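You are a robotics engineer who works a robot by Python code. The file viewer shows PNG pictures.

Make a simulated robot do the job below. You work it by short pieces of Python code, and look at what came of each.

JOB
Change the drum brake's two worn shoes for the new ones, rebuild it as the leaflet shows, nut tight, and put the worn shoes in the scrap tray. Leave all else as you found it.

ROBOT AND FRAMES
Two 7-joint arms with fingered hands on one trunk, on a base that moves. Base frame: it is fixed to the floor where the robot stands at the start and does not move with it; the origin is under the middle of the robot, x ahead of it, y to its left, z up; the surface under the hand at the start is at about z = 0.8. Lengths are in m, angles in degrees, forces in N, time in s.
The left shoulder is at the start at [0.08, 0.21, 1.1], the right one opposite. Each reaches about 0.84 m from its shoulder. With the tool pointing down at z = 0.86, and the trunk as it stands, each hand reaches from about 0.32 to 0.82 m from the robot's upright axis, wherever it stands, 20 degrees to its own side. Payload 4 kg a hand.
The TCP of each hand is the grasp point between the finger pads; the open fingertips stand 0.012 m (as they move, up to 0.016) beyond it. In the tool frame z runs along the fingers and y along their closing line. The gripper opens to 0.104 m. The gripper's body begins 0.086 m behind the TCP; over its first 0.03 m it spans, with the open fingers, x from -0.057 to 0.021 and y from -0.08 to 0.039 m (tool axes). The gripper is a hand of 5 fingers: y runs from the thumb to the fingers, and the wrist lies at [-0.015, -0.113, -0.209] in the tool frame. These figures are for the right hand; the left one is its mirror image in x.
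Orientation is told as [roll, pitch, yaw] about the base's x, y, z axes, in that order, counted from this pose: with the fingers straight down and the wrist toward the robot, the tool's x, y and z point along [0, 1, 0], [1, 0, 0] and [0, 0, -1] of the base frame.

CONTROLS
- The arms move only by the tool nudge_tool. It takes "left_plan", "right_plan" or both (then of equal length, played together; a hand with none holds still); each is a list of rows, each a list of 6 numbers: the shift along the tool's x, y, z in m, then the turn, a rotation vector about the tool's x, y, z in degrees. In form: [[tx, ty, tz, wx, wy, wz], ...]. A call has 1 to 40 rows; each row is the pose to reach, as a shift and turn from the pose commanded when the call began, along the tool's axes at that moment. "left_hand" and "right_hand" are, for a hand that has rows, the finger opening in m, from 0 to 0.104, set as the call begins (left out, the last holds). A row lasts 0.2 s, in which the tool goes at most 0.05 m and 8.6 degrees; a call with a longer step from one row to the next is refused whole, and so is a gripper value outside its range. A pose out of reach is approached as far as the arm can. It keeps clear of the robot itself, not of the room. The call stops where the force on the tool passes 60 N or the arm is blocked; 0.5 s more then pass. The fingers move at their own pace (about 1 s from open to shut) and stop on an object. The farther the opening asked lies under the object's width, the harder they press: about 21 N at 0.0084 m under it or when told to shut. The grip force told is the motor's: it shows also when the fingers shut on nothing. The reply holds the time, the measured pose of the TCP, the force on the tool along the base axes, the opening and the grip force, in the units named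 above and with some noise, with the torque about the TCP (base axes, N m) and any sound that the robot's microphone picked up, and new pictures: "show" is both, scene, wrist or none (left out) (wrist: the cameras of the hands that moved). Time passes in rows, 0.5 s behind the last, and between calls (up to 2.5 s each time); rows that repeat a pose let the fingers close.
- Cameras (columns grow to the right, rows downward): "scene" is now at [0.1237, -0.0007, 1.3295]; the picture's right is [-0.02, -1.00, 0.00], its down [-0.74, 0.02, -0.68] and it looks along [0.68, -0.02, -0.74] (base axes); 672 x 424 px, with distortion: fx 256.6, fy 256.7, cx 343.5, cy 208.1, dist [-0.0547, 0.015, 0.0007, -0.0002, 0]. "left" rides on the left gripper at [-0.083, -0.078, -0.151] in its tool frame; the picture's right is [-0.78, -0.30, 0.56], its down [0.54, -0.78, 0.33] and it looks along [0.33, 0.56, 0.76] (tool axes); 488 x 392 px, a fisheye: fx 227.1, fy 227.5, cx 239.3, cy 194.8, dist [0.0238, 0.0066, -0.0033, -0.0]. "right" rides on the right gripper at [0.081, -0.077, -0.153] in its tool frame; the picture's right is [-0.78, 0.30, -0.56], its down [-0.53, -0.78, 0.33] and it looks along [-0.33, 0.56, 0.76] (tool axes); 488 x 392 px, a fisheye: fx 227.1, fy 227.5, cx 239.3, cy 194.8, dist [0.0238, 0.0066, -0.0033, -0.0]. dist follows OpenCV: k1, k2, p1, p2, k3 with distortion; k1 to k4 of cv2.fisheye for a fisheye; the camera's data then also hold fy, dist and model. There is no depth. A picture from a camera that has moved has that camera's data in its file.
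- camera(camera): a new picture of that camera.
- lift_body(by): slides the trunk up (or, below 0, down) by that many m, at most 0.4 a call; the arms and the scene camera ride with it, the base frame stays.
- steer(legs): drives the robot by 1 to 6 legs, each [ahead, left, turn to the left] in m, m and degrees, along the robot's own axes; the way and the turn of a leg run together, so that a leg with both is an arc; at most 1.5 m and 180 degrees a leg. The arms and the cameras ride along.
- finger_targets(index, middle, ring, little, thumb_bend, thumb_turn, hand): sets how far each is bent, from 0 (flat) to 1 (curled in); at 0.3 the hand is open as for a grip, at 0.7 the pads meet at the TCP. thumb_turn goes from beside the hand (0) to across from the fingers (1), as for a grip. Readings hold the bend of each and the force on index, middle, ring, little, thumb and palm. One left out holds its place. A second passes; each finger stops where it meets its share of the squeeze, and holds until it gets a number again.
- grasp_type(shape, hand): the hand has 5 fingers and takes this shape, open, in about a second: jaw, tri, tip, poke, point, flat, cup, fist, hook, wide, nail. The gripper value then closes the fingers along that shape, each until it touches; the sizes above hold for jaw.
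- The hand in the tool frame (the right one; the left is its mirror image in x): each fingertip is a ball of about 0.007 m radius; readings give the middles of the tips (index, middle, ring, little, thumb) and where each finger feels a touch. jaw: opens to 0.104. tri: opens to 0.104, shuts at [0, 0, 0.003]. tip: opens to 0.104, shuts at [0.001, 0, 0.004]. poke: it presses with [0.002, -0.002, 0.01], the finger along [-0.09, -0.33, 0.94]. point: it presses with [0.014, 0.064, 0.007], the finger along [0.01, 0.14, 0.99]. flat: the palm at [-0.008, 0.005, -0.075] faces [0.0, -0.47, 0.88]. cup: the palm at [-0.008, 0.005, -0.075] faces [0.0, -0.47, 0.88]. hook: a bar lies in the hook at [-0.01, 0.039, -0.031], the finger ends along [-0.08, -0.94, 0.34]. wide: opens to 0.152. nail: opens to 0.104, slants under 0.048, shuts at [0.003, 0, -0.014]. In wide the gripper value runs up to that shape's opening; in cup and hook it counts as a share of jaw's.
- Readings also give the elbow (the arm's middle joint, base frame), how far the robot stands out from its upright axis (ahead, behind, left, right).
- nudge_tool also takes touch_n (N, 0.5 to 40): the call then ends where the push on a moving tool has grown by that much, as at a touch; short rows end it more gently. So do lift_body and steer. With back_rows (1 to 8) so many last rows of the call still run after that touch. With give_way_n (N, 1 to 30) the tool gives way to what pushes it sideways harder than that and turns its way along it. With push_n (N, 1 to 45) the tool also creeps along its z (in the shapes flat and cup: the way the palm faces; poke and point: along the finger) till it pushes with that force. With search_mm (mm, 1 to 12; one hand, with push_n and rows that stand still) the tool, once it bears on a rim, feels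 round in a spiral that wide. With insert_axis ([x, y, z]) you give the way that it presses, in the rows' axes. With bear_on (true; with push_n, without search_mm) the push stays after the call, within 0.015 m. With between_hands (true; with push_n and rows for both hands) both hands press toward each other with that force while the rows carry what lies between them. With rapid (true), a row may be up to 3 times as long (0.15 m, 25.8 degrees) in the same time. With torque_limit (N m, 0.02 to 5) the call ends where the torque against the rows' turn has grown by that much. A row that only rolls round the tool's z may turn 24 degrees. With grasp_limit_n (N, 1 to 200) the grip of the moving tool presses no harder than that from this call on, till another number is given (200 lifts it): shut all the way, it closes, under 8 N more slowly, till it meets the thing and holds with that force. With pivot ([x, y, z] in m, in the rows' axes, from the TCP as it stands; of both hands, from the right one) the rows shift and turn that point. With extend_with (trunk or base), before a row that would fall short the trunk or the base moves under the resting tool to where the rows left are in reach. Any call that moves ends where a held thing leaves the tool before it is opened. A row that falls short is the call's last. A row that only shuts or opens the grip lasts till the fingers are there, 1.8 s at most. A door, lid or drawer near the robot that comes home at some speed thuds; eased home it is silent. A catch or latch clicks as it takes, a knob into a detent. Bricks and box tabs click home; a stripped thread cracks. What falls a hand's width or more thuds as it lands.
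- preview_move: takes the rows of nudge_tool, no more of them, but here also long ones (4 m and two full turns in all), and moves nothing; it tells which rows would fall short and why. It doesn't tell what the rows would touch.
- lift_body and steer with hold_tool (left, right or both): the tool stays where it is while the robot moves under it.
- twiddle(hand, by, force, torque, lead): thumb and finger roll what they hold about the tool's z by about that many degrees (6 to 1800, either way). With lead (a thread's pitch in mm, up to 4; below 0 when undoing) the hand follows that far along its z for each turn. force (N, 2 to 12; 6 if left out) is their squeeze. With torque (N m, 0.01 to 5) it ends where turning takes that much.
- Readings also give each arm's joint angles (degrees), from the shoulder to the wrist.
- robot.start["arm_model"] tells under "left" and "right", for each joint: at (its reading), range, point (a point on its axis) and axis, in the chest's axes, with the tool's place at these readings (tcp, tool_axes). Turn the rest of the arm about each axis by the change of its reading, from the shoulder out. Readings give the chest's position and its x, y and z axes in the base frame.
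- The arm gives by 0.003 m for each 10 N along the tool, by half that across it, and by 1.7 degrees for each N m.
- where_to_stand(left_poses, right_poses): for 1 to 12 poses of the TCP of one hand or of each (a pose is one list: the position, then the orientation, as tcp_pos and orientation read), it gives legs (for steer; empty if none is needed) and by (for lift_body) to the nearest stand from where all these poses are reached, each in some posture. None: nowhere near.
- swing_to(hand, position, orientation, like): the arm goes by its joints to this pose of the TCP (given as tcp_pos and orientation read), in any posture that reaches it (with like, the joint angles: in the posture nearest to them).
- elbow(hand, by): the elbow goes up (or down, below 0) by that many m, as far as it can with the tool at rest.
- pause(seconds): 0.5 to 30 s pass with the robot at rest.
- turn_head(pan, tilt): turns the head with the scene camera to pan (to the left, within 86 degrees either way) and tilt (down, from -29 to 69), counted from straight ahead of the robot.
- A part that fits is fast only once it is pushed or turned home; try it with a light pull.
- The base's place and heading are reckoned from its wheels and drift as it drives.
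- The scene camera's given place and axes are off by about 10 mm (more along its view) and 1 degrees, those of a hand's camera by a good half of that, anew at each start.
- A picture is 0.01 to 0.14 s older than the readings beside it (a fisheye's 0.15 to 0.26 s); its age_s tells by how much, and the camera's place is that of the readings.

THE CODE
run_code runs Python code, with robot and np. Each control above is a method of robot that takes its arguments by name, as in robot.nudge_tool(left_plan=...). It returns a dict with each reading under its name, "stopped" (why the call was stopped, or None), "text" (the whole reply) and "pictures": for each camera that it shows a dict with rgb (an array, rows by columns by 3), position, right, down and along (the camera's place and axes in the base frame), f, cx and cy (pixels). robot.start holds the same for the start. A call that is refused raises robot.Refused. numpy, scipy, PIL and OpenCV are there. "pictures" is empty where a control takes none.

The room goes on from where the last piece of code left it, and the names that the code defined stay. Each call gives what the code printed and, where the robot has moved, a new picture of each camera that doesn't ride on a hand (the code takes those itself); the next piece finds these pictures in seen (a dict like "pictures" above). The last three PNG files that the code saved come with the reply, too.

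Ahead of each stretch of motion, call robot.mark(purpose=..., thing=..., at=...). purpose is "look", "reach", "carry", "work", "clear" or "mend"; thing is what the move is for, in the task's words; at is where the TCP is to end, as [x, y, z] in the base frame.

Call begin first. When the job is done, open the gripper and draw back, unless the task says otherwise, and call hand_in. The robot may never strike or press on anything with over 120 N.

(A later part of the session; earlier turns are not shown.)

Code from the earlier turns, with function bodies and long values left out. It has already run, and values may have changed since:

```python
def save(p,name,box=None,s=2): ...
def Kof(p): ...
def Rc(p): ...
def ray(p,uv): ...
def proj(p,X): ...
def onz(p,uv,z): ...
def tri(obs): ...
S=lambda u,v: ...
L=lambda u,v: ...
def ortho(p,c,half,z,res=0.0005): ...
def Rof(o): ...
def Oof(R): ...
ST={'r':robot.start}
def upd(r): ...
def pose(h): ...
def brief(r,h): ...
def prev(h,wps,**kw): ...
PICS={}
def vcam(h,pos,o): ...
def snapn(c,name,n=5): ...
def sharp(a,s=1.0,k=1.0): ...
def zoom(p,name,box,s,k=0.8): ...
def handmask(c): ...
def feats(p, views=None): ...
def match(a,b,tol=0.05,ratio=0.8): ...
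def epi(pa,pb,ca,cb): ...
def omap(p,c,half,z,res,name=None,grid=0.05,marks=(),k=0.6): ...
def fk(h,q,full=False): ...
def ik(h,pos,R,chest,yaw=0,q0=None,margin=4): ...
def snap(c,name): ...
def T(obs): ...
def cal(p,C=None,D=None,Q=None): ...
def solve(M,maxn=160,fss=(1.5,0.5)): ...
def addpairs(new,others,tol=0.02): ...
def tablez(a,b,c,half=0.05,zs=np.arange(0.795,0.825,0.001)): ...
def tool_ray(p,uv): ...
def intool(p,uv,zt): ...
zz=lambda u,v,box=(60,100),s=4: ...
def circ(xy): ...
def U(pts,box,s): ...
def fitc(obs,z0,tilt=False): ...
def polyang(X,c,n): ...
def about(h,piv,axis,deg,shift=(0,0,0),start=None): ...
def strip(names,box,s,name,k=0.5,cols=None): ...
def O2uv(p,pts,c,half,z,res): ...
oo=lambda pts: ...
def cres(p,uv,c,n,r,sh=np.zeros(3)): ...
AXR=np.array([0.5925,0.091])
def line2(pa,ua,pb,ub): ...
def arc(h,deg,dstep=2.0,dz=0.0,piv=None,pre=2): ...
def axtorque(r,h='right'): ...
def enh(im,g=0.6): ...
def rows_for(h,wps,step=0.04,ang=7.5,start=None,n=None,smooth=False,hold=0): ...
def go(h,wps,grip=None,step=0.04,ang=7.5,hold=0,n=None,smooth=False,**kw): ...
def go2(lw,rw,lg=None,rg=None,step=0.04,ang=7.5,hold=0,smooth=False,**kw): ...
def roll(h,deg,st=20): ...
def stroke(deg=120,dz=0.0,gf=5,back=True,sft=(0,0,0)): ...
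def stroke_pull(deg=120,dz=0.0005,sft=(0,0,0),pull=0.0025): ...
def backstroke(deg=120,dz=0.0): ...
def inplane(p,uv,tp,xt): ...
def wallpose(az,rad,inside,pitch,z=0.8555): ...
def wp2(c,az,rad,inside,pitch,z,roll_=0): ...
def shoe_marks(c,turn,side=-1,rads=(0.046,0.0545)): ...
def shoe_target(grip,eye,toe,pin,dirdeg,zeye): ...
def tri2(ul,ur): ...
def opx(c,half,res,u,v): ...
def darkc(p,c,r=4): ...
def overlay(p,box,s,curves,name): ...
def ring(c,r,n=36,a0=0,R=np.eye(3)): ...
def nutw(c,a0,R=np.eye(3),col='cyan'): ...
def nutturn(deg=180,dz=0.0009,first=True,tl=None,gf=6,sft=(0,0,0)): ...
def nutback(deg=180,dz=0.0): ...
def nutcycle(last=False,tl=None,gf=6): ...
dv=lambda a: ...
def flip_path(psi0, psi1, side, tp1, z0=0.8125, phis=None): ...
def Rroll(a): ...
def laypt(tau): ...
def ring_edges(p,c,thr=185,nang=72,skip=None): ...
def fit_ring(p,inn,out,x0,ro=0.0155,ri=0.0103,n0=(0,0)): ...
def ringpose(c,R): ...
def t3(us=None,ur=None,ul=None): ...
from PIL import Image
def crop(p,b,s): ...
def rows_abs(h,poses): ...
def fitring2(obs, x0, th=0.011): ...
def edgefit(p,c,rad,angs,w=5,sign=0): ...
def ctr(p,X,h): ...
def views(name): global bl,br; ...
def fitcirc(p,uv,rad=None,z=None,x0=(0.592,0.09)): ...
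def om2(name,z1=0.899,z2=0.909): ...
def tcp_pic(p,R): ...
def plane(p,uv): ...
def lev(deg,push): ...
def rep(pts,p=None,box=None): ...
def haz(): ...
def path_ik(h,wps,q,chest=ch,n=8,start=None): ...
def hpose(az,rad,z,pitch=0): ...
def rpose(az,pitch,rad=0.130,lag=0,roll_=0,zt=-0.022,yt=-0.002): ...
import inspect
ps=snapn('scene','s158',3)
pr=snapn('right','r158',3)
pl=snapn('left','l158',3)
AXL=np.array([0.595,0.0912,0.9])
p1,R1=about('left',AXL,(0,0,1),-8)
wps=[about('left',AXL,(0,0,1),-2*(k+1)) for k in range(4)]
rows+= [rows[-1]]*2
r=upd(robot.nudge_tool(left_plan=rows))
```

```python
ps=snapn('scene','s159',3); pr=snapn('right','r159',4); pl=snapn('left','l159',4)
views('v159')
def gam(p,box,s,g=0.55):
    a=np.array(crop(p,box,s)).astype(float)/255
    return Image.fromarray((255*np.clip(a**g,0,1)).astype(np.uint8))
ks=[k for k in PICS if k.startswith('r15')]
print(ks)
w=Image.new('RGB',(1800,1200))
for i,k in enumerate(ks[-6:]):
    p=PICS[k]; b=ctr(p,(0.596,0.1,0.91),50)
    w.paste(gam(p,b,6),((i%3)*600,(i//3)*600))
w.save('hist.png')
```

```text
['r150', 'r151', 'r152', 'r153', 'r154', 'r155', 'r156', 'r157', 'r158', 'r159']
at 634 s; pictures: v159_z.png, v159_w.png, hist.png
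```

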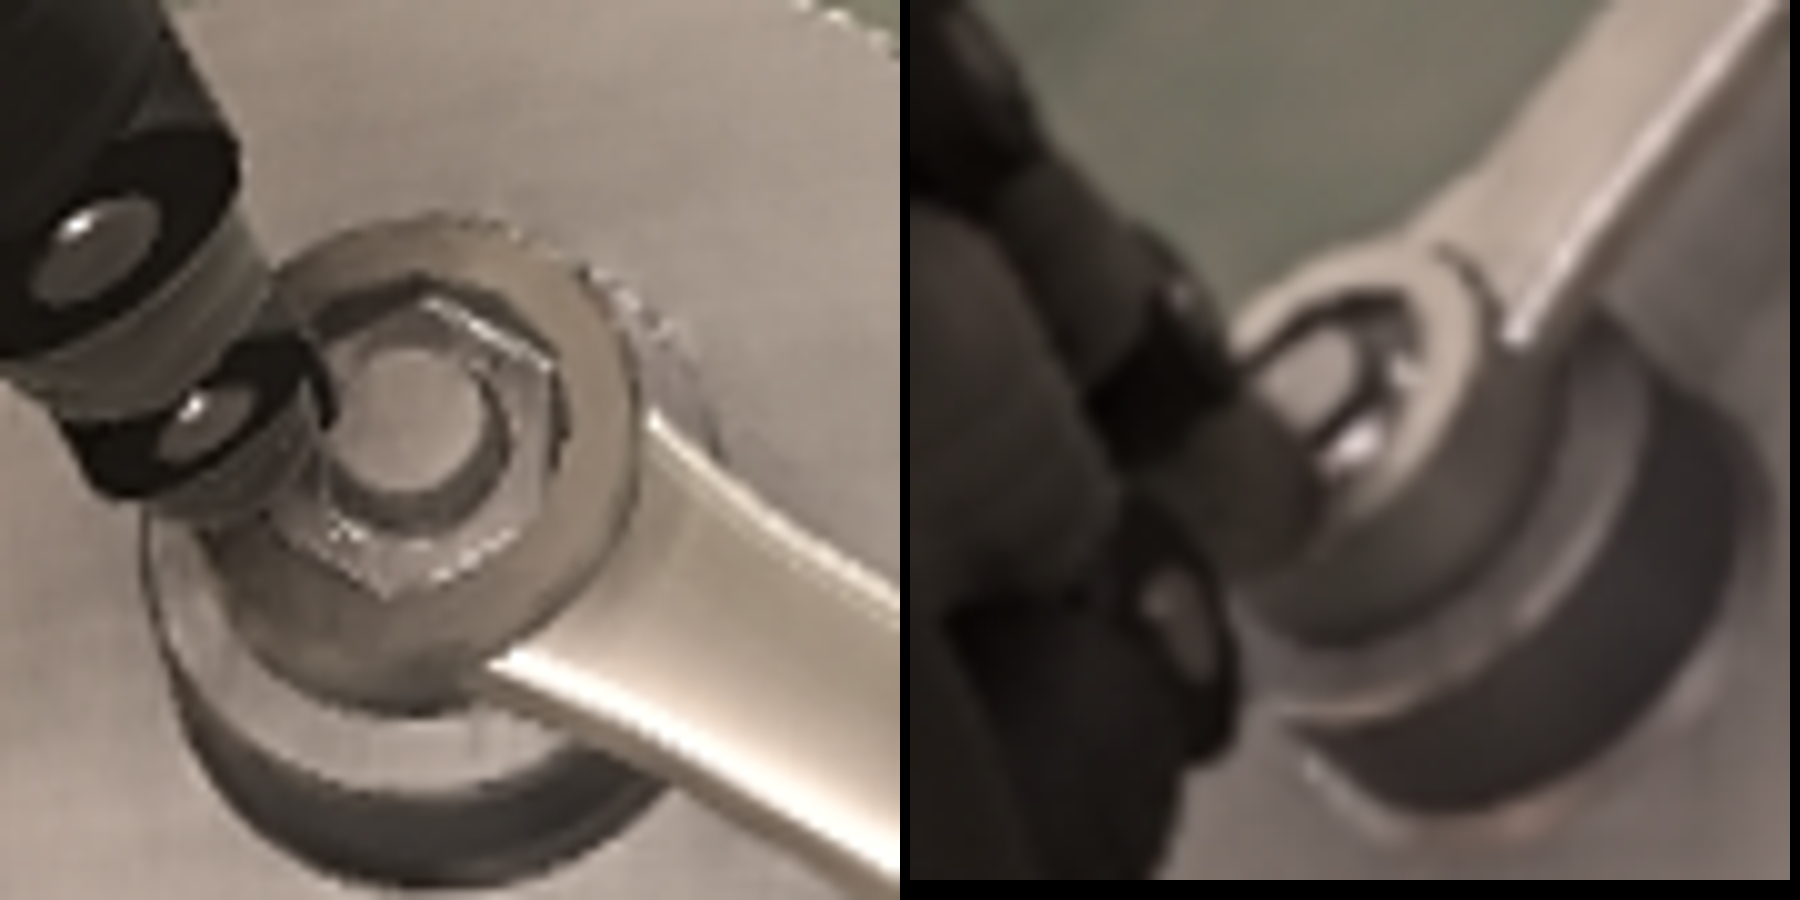

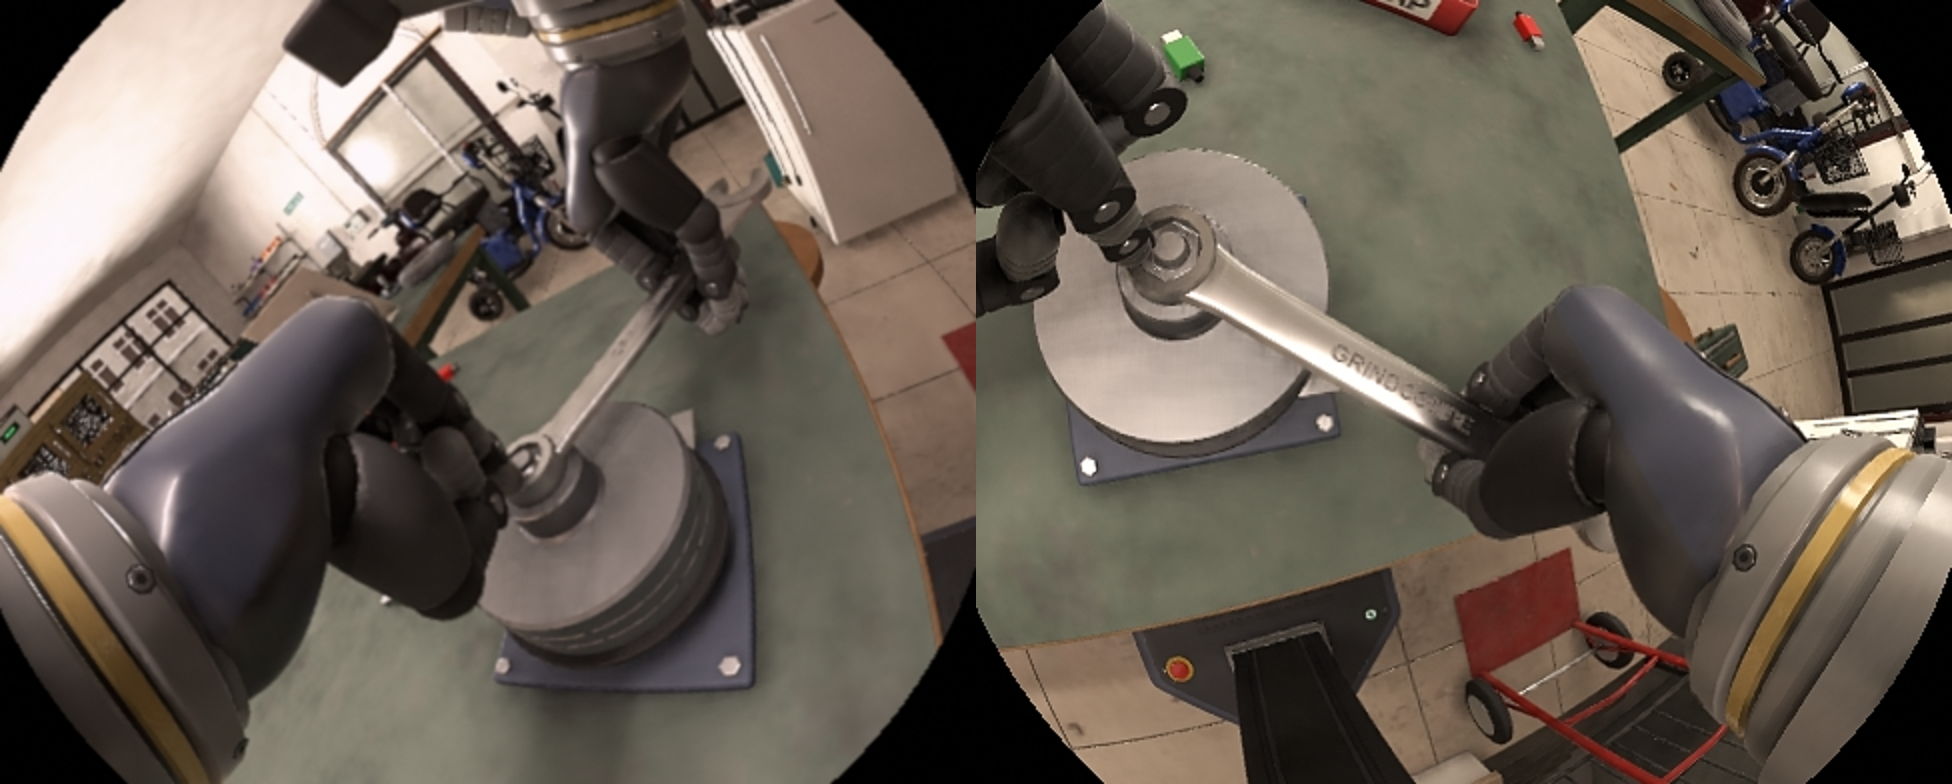

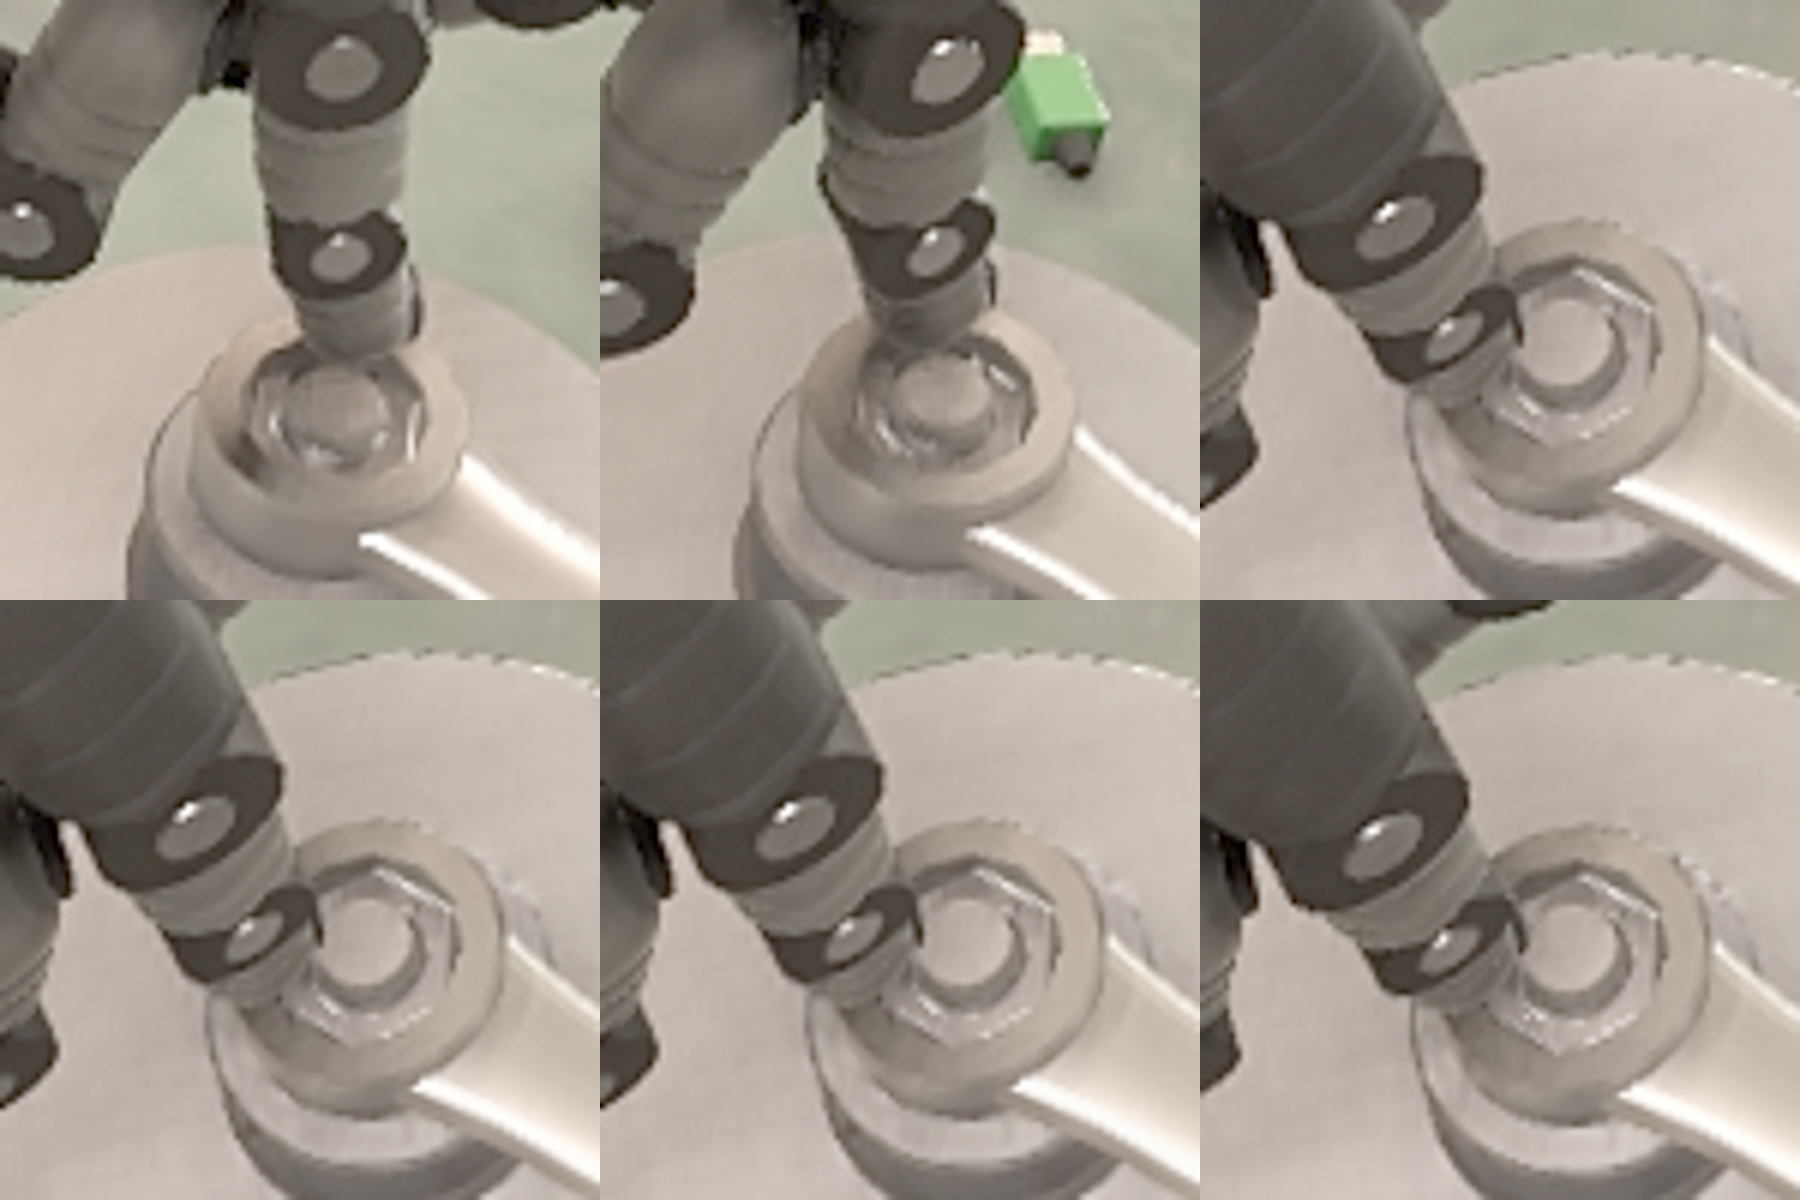

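```python
p0,R0=pose('left')
d=np.array([0.001,0.002,0.012])
robot.mark(purpose='mend',thing='spanner',at=[float(v) for v in p0+d])
rows=rows_abs('left',[(p0+d*(k+1)/6,R0) for k in range(6)]); rows+=[rows[-1]]*2
r=upd(robot.nudge_tool(left_plan=rows,touch_n=25)); brief(r,'left'); brief(r,'right'); print(axtorque(r),r['left_bend'],r['left_fingertips'][0],r.get('left_touch'))
pr=snapn('right','r160',3); pl=snapn('left','l160',3)
views('v160')
```

```text
Traceback (most recent call last):
  File "code252", line 5, in <module>
    r=upd(robot.nudge_tool(left_plan=rows,touch_n=25)); brief(r,'left'); brief(r,'right'); print(axtorque(r),r['left_bend'],r['left_fingertips'][0],r.get('left_touch'))
          ~~~~~~~~~~~~~~~~^^^^^^^^^^^^^^^^^^^^^^^^^^^
Refused: row 1 steps farther than a row can; nothing moved
at 634 s; pictures: scene
```

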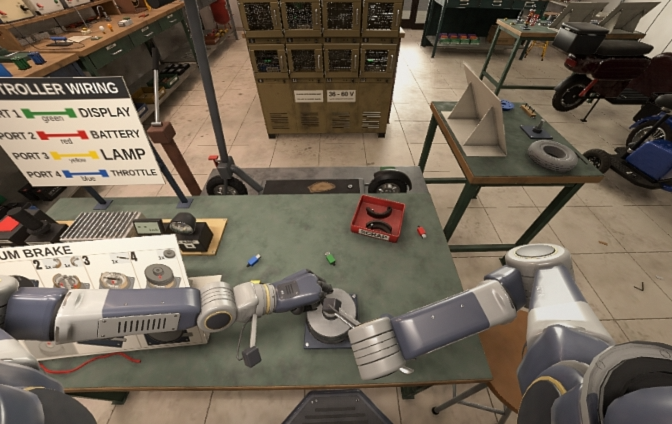

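```python
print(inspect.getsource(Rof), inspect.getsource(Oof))
R0=np.array([[0,1,0],[1,0,0],[0,0,-1]],float)
print(pose('left'),Oof(pose('left')[1]))
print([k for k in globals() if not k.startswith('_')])
```

```text
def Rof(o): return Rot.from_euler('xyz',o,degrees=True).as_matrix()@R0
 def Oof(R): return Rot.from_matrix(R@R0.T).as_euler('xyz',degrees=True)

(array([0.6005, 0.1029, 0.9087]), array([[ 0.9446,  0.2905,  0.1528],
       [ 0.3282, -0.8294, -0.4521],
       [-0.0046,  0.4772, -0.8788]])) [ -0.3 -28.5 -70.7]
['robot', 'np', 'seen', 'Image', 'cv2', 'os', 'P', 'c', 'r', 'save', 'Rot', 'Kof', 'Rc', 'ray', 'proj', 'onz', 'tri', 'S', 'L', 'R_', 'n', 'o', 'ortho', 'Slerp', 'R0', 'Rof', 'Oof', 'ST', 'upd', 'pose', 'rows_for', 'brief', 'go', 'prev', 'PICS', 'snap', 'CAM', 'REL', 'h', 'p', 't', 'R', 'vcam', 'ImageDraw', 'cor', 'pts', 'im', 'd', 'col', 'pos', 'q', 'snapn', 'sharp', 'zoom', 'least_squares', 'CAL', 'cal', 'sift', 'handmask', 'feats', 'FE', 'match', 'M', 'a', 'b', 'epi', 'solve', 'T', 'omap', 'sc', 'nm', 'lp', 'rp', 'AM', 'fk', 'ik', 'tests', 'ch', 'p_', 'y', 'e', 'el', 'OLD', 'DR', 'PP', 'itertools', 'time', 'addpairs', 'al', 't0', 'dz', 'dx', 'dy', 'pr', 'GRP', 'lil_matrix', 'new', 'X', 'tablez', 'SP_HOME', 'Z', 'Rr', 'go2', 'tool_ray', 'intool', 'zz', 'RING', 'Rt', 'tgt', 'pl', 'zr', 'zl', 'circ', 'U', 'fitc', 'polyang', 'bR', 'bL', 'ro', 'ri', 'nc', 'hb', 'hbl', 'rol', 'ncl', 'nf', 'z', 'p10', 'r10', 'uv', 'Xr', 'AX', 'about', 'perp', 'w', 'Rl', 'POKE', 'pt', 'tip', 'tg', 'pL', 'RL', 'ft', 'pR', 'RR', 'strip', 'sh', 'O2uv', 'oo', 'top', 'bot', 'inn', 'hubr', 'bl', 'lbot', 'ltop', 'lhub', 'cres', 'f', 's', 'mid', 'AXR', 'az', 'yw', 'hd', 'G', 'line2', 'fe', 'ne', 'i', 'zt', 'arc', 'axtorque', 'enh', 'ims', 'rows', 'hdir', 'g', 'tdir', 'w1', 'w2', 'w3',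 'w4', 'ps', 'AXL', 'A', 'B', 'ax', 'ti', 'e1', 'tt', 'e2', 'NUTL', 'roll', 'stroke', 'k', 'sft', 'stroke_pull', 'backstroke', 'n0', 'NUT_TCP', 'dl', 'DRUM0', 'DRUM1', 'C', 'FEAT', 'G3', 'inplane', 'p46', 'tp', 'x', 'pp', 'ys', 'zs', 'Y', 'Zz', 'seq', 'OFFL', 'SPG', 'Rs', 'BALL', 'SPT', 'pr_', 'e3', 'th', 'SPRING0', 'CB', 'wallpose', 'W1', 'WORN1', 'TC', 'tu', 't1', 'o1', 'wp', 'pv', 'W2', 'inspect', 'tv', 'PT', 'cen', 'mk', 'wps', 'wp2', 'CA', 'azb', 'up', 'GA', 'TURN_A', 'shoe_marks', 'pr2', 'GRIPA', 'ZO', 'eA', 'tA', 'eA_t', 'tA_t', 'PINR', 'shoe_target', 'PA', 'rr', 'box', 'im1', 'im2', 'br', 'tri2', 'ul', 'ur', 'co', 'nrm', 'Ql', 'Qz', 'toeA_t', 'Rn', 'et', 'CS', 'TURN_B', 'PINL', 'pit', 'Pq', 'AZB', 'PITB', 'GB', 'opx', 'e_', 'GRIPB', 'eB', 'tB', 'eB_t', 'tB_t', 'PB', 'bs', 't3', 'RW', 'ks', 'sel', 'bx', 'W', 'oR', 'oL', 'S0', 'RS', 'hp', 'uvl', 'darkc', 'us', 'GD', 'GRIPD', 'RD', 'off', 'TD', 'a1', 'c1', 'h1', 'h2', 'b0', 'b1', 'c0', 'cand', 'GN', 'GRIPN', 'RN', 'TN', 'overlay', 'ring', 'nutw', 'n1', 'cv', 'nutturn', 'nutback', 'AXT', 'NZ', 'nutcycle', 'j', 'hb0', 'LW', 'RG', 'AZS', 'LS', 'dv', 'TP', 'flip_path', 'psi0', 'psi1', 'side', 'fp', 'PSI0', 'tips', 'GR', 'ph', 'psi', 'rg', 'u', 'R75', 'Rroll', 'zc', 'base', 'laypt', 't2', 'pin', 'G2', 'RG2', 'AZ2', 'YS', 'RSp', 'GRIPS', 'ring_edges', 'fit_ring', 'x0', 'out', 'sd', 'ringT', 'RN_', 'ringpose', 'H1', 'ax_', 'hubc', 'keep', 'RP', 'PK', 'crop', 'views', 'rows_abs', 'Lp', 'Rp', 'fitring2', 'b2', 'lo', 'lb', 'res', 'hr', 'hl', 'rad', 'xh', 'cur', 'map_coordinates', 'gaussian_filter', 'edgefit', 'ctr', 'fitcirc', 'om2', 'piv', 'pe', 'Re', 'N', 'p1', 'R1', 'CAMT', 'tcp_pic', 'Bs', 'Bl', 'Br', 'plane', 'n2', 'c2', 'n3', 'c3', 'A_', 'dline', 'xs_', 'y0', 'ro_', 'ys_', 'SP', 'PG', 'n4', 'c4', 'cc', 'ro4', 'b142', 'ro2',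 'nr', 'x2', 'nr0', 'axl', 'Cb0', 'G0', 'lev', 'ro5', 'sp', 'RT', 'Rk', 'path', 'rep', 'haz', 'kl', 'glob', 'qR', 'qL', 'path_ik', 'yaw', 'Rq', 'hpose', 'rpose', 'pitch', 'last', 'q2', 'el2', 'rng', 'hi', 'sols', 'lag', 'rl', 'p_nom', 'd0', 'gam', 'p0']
at 634 s; pictures: none, as the robot has not moved
```

```python
pa,Ra_=pose('left')
d=np.array([0.001,0.002,0.012])
robot.mark(purpose='mend',thing='spanner',at=[float(v) for v in pa+d])
rows=rows_abs('left',[(pa+d*(k+1)/6,Ra_) for k in range(6)]); rows+=[rows[-1]]*2
print(np.round(rows[-1],4))
r=upd(robot.nudge_tool(left_plan=rows,touch_n=25)); brief(r,'left'); brief(r,'right'); print(axtorque(r),r['left_bend'],r['left_fingertips'][0],r.get('left_touch'))
pr=snapn('right','r160',3); pl=snapn('left','l160',3)
views('v160')
```

```text
[ 0.0015  0.0044 -0.0113  0.      0.      0.    ]
left t 635.9 stop: None | p [0.6001, 0.1029, 0.909] o [-0.4, -27.6, -70.6] F [-10.4, 2.4, -13.0] M [-0.12, 0.1, -1.26] gap 0.0 gf 0.1 ff [317.2, 0.1, 0.0, 0.1, 0.0, 0.1]
    left joints allow a turn about the tool's z of: [170.0, -30.0]
right t 635.9 stop: None | p [0.5089, -0.0045, 0.8704] o [0.0, 15.0, -42.5] F [11.2, -7.2, -3.8] M [0.26, 0.39, 0.22] gap 0.0 gf 20.9 ff [17.7, 0.0, 0.1, 5.1, 8.9, 0.0]
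    left joints allow a turn about the tool's z of: [170.0, -30.0]
1.89 [0.72, 0.93, 0.95, 0.96, 1.0, 1.0] [-0.0024, -0.0031, 0.0011] [[-0.0023, 0.0002, 0.0091], None, None, None, None]
at 636 s; pictures: scene, v160_z.png, v160_w.png
```

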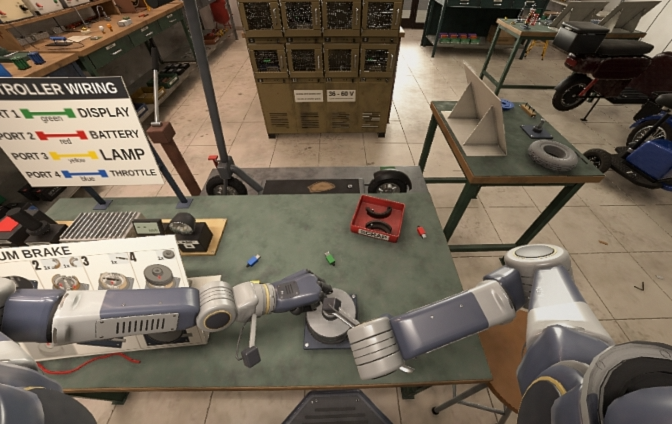

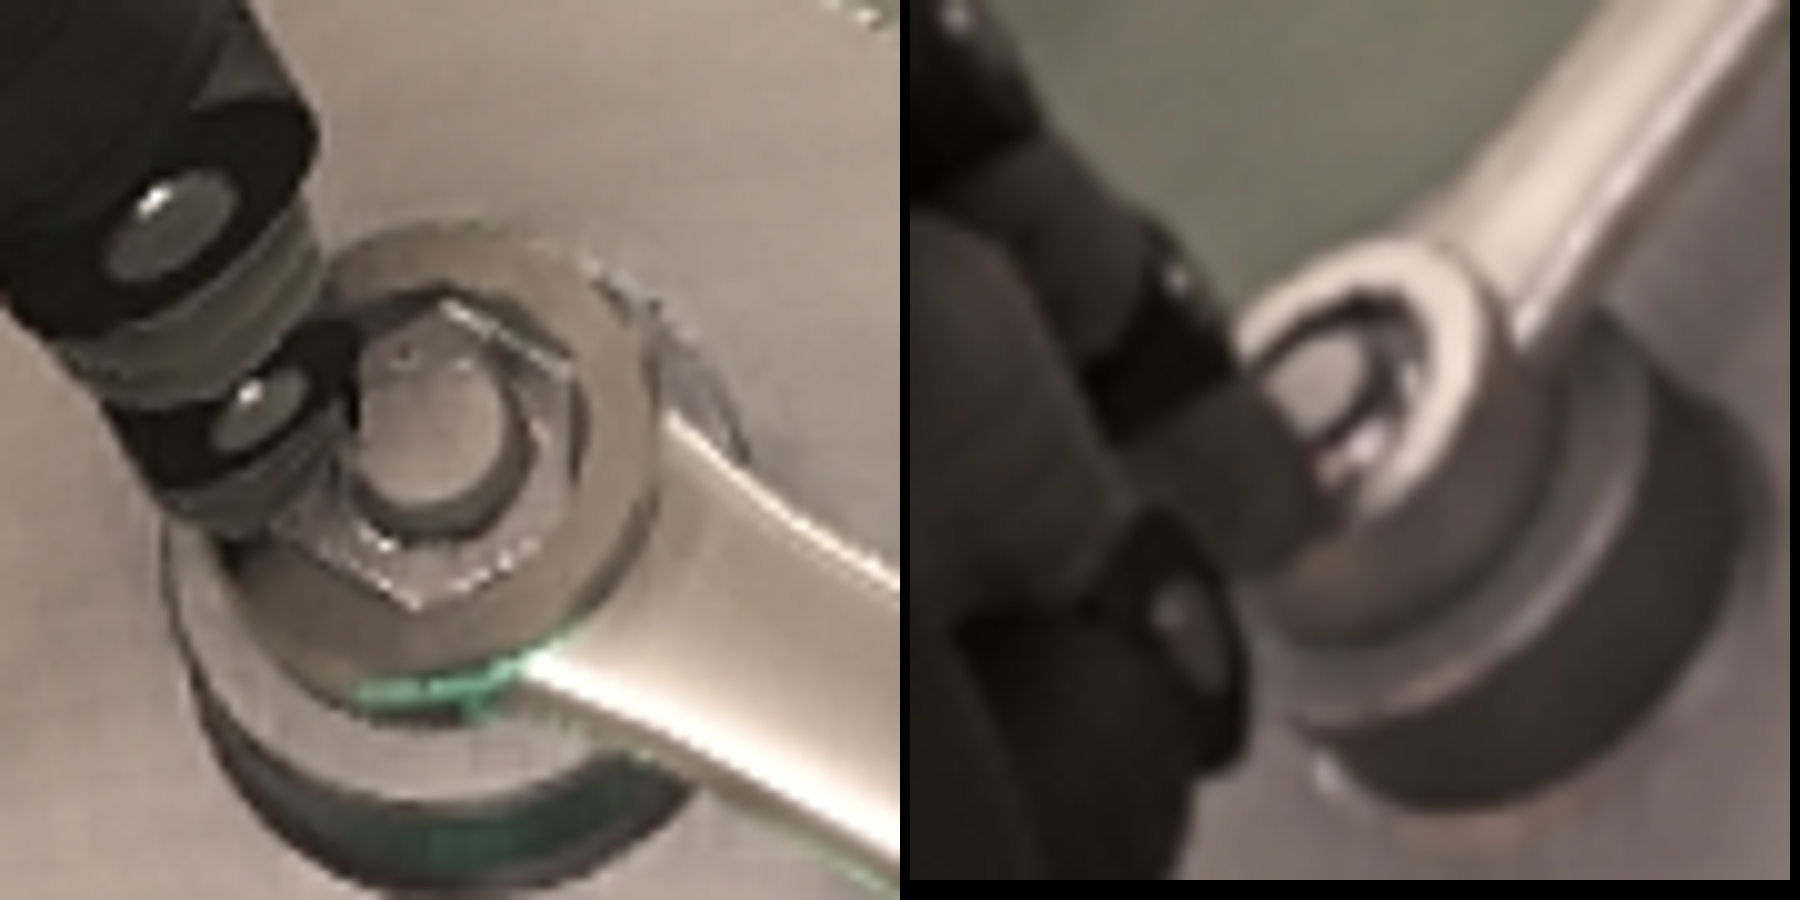

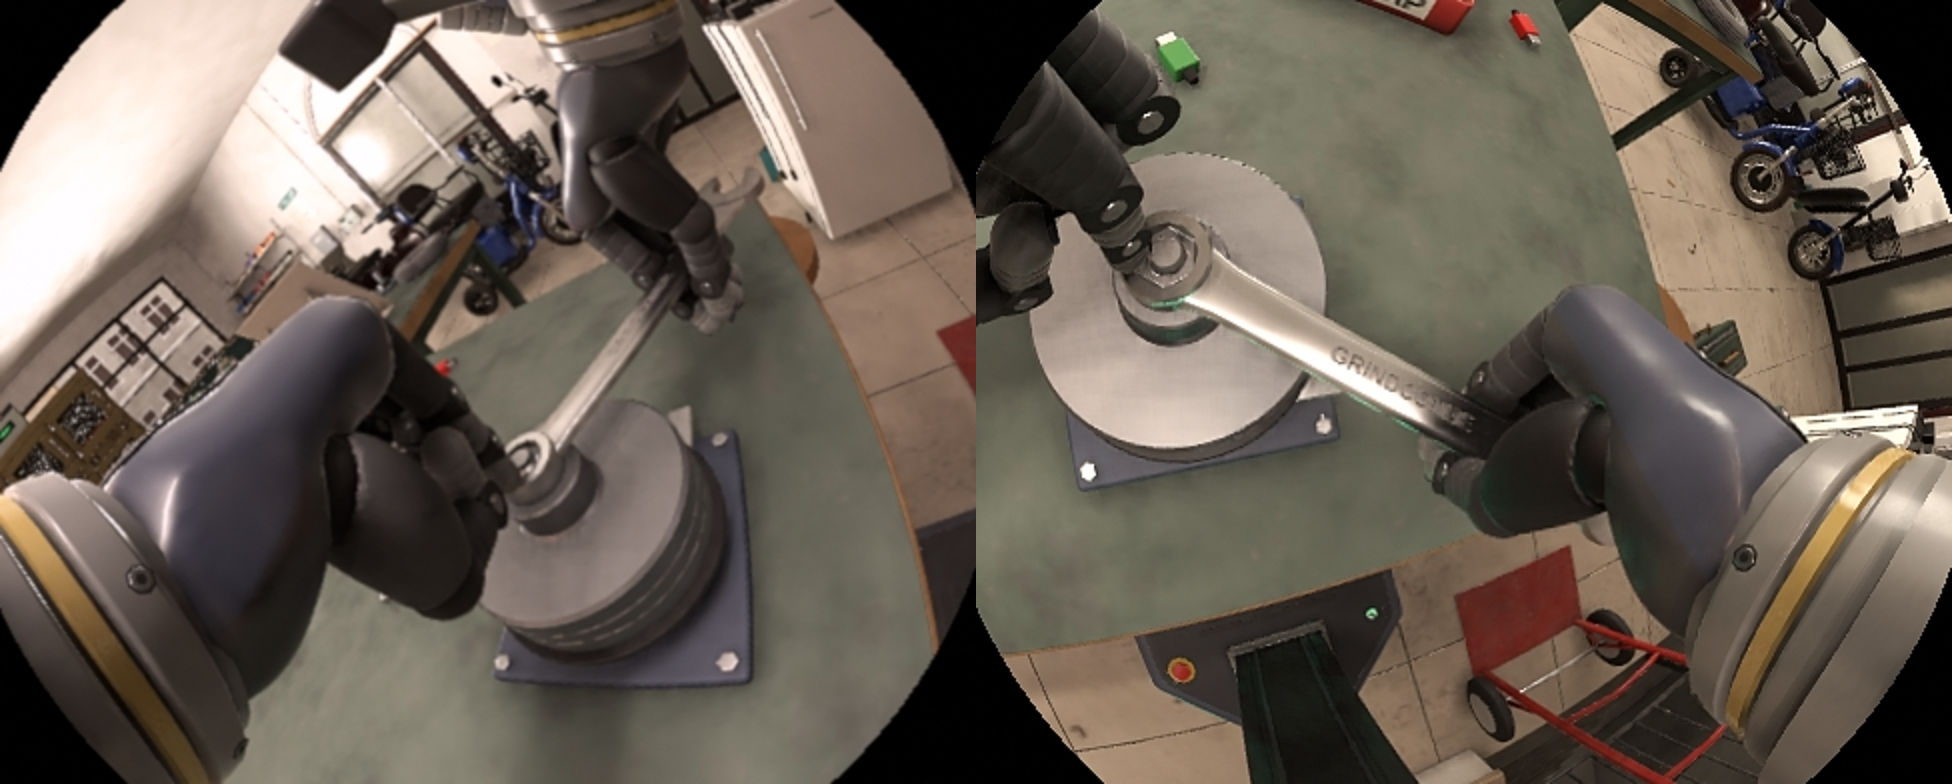

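```python
NP=np.array([0.598,0.0995,0.9])
wps=[about('left',NP,(0,0,1),-3*(k+1),shift=np.array([-0.0012,0,-0.003])*min(1,(k+1)/3)) for k in range(10)]
rows=rows_abs('left',wps)
pv=robot.preview_move(left_plan=rows); print(pv['text'])
print(wps[-1][0],Oof(wps[-1][1]))
```

```text
every row is in reach
left fingertips at the last pose, as now bent (base frame): [[0.603, 0.106, 0.91], [0.618, 0.128, 0.953], [0.635, 0.132, 0.958], [0.647, 0.134, 0.964], [0.603, 0.127, 0.948]]
[0.6003 0.1014 0.906 ] [  -0.4  -27.6 -100.6]
at 636 s; pictures: scene
```

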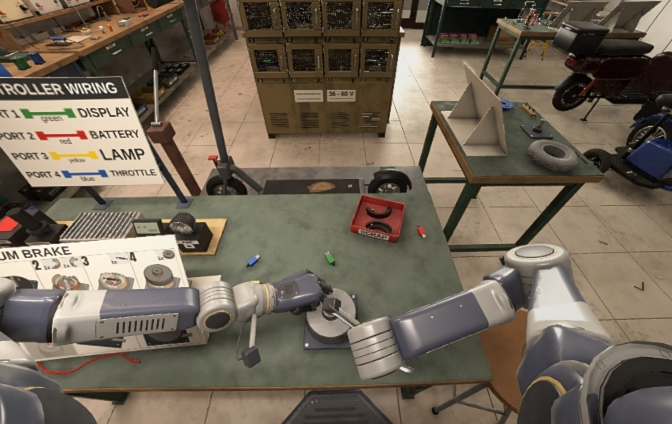

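```python
robot.mark(purpose='mend',thing='spanner',at=[float(v) for v in wps[4][0]])
r=upd(robot.nudge_tool(left_plan=rows[:5])); brief(r,'left'); brief(r,'right'); print(axtorque(r),r['left_bend'],r['left_fingertips'][0],r.get('left_touch'))
pr=snapn('right','r161',3); pl=snapn('left','l161',3)
views('v161')
```

```text
left t 637.9 stop: None | p [0.6052, 0.1048, 0.9116] o [0.3, -28.5, -83.6] F [-0.7, 0.0, -0.5] M [-0.02, 0.0, -0.01] gap 0.0 gf 0.0 ff [0.0, 0.0, 0.0, 0.0, 0.1, 0.0]
    left joints allow a turn about the tool's z of: [180.0, -20.0]
right t 637.9 stop: None | p [0.5059, -0.0028, 0.8704] o [-0.1, 15.2, -42.9] F [4.8, -3.7, -5.2] M [0.16, 0.21, 0.01] gap 0.0 gf 21.0 ff [15.8, 0.1, 0.0, 2.4, 11.3, 0.0]
    left joints allow a turn about the tool's z of: [180.0, -20.0]
0.78 [0.71, 0.93, 0.95, 0.96, 1.0, 1.0] [-0.0033, 0.0006, 0.0039] None
at 638 s; pictures: scene, v161_z.png, v161_w.png
```

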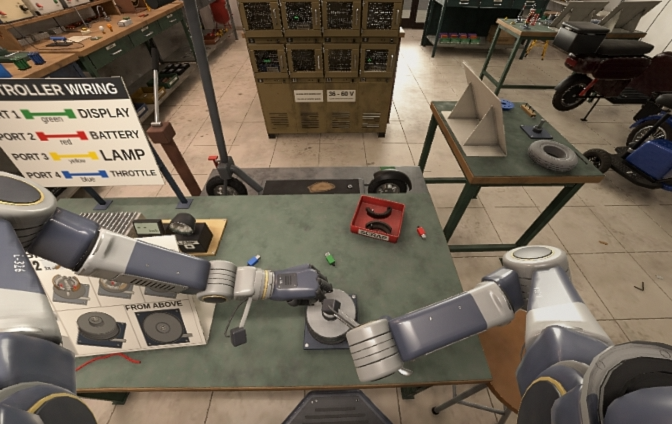

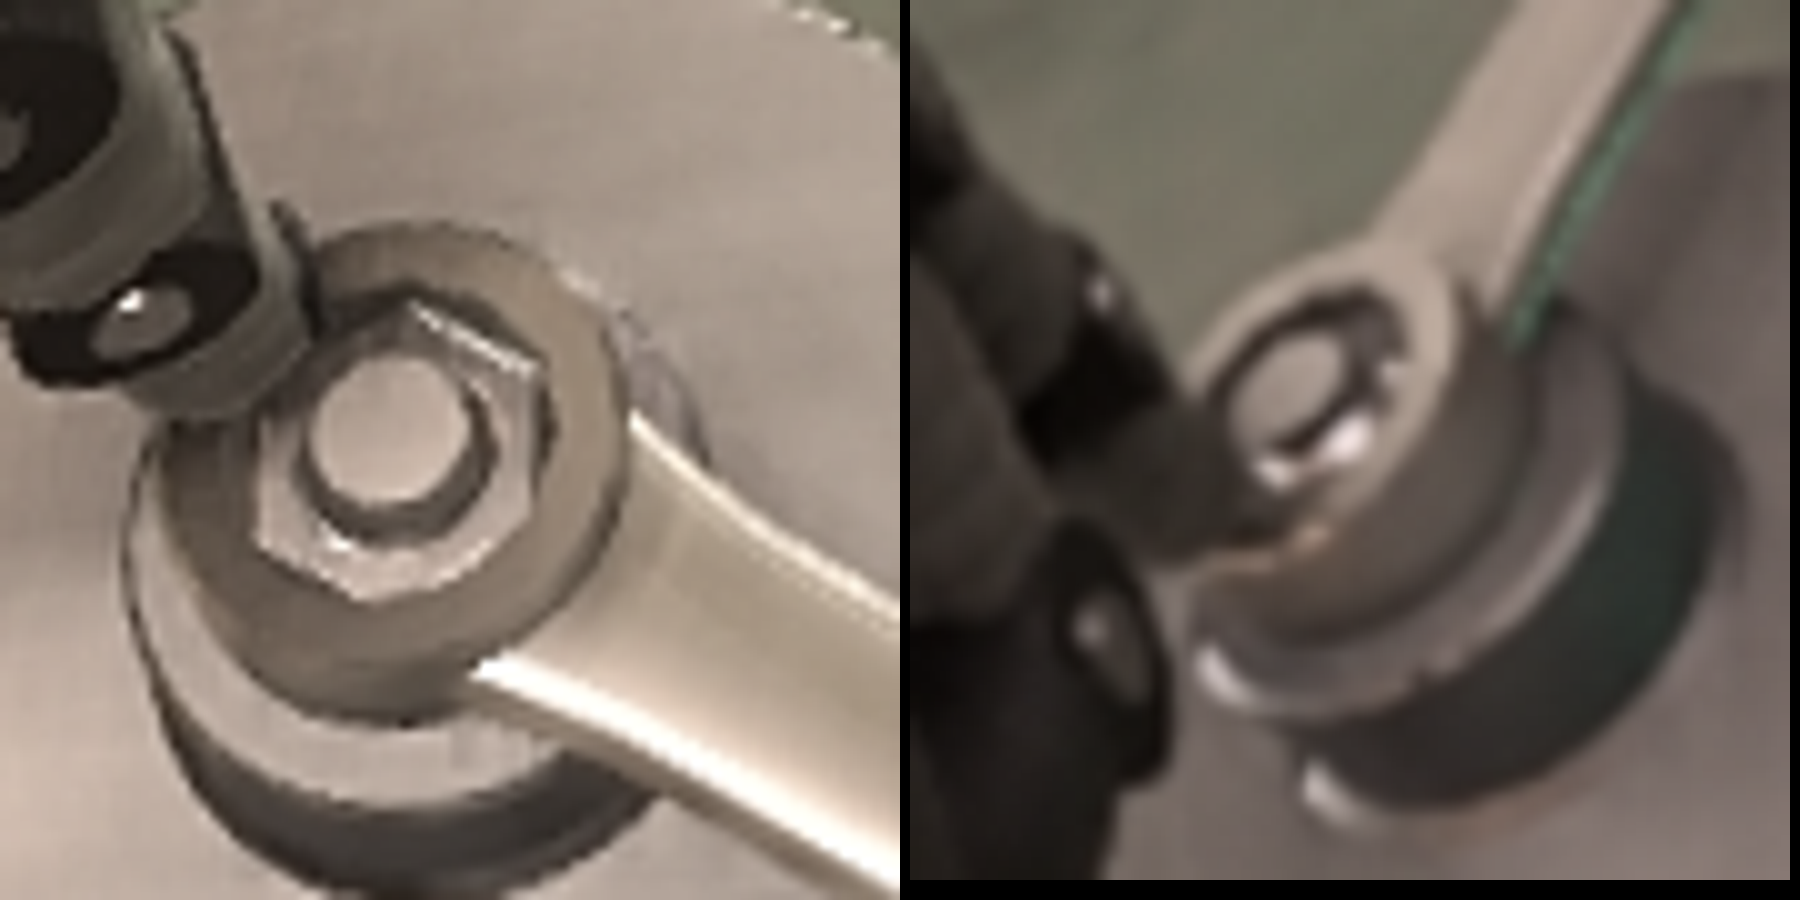

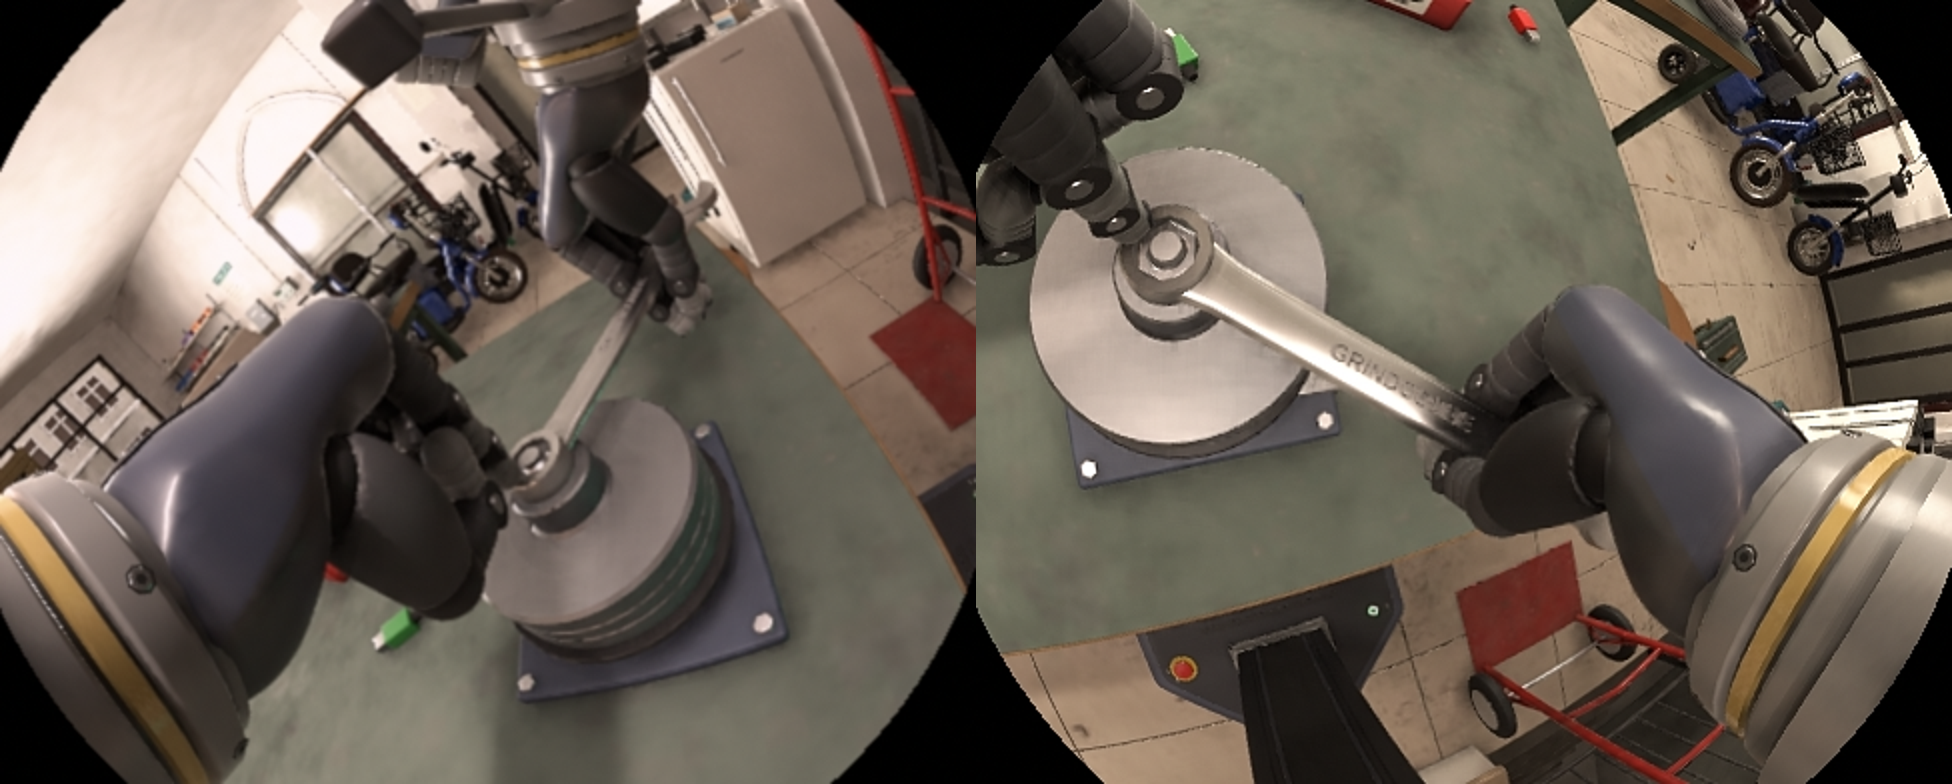

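```python
print(haz())
rows=arc('right',-10,dstep=1.0,dz=-0.0012,pre=1); rows+=[rows[-1]]*0
pv=robot.preview_move(right_plan=rows); print(pv['text'][:200])
pe_,_=about('right',np.r_[AXR,0.89],(0,0,1),-10)
robot.mark(purpose='work',thing='nut',at=[float(v) for v in pe_])
r=upd(robot.nudge_tool(right_plan=rows,touch_n=22)); brief(r,'right'); brief(r,'left'); print(haz(),axtorque(r),r['right_joint angles'],r.get('right_touch'))
pr=snapn('right','r162',3); pl=snapn('left','l162',3)
views('v162')
```

```text
-131.4
every row is in reach
right fingertips at the last pose, as now bent (base frame): [[0.494, 0.016, 0.863], [0.478, 0.009, 0.868], [0.471, -0.008, 0.868], [0.465, -0.021, 0.878], [0.487, 0.016, 0.869]]
right t 640.5 stop: None | p [0.4956, 0.01, 0.8681] o [0.1, 15.4, -52.2] F [13.2, -11.0, -5.2] M [0.45, 0.43, 0.23] gap 0.0 gf 21.1 ff [19.0, 0.0, 0.0, 5.8, 5.9, 0.0]
    right joints allow a turn about the tool's z of: [20.0, -50.0]
left t 640.5 stop: None | p [0.6043, 0.1037, 0.9118] o [0.2, -28.3, -83.6] F [0.0, -0.2, 0.2] M [0.05, 0.02, -0.02] gap 0.0 gf 0.1 ff [0.1, 0.1, 0.0, 0.0, 0.0, 0.0]
    right joints allow a turn about the tool's z of: [20.0, -50.0]
-138.7 2.37 [28.6, 50.0, -120.9, 121.3, 31.8, -109.7, 154.8] [[0.0064, 0.0123, -0.032], None, None, [-0.0482, 0.021, -0.0346], [0.001, -0.0081, -0.0259]]
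at 640 s; pictures: scene, v162_z.png, v162_w.png
```

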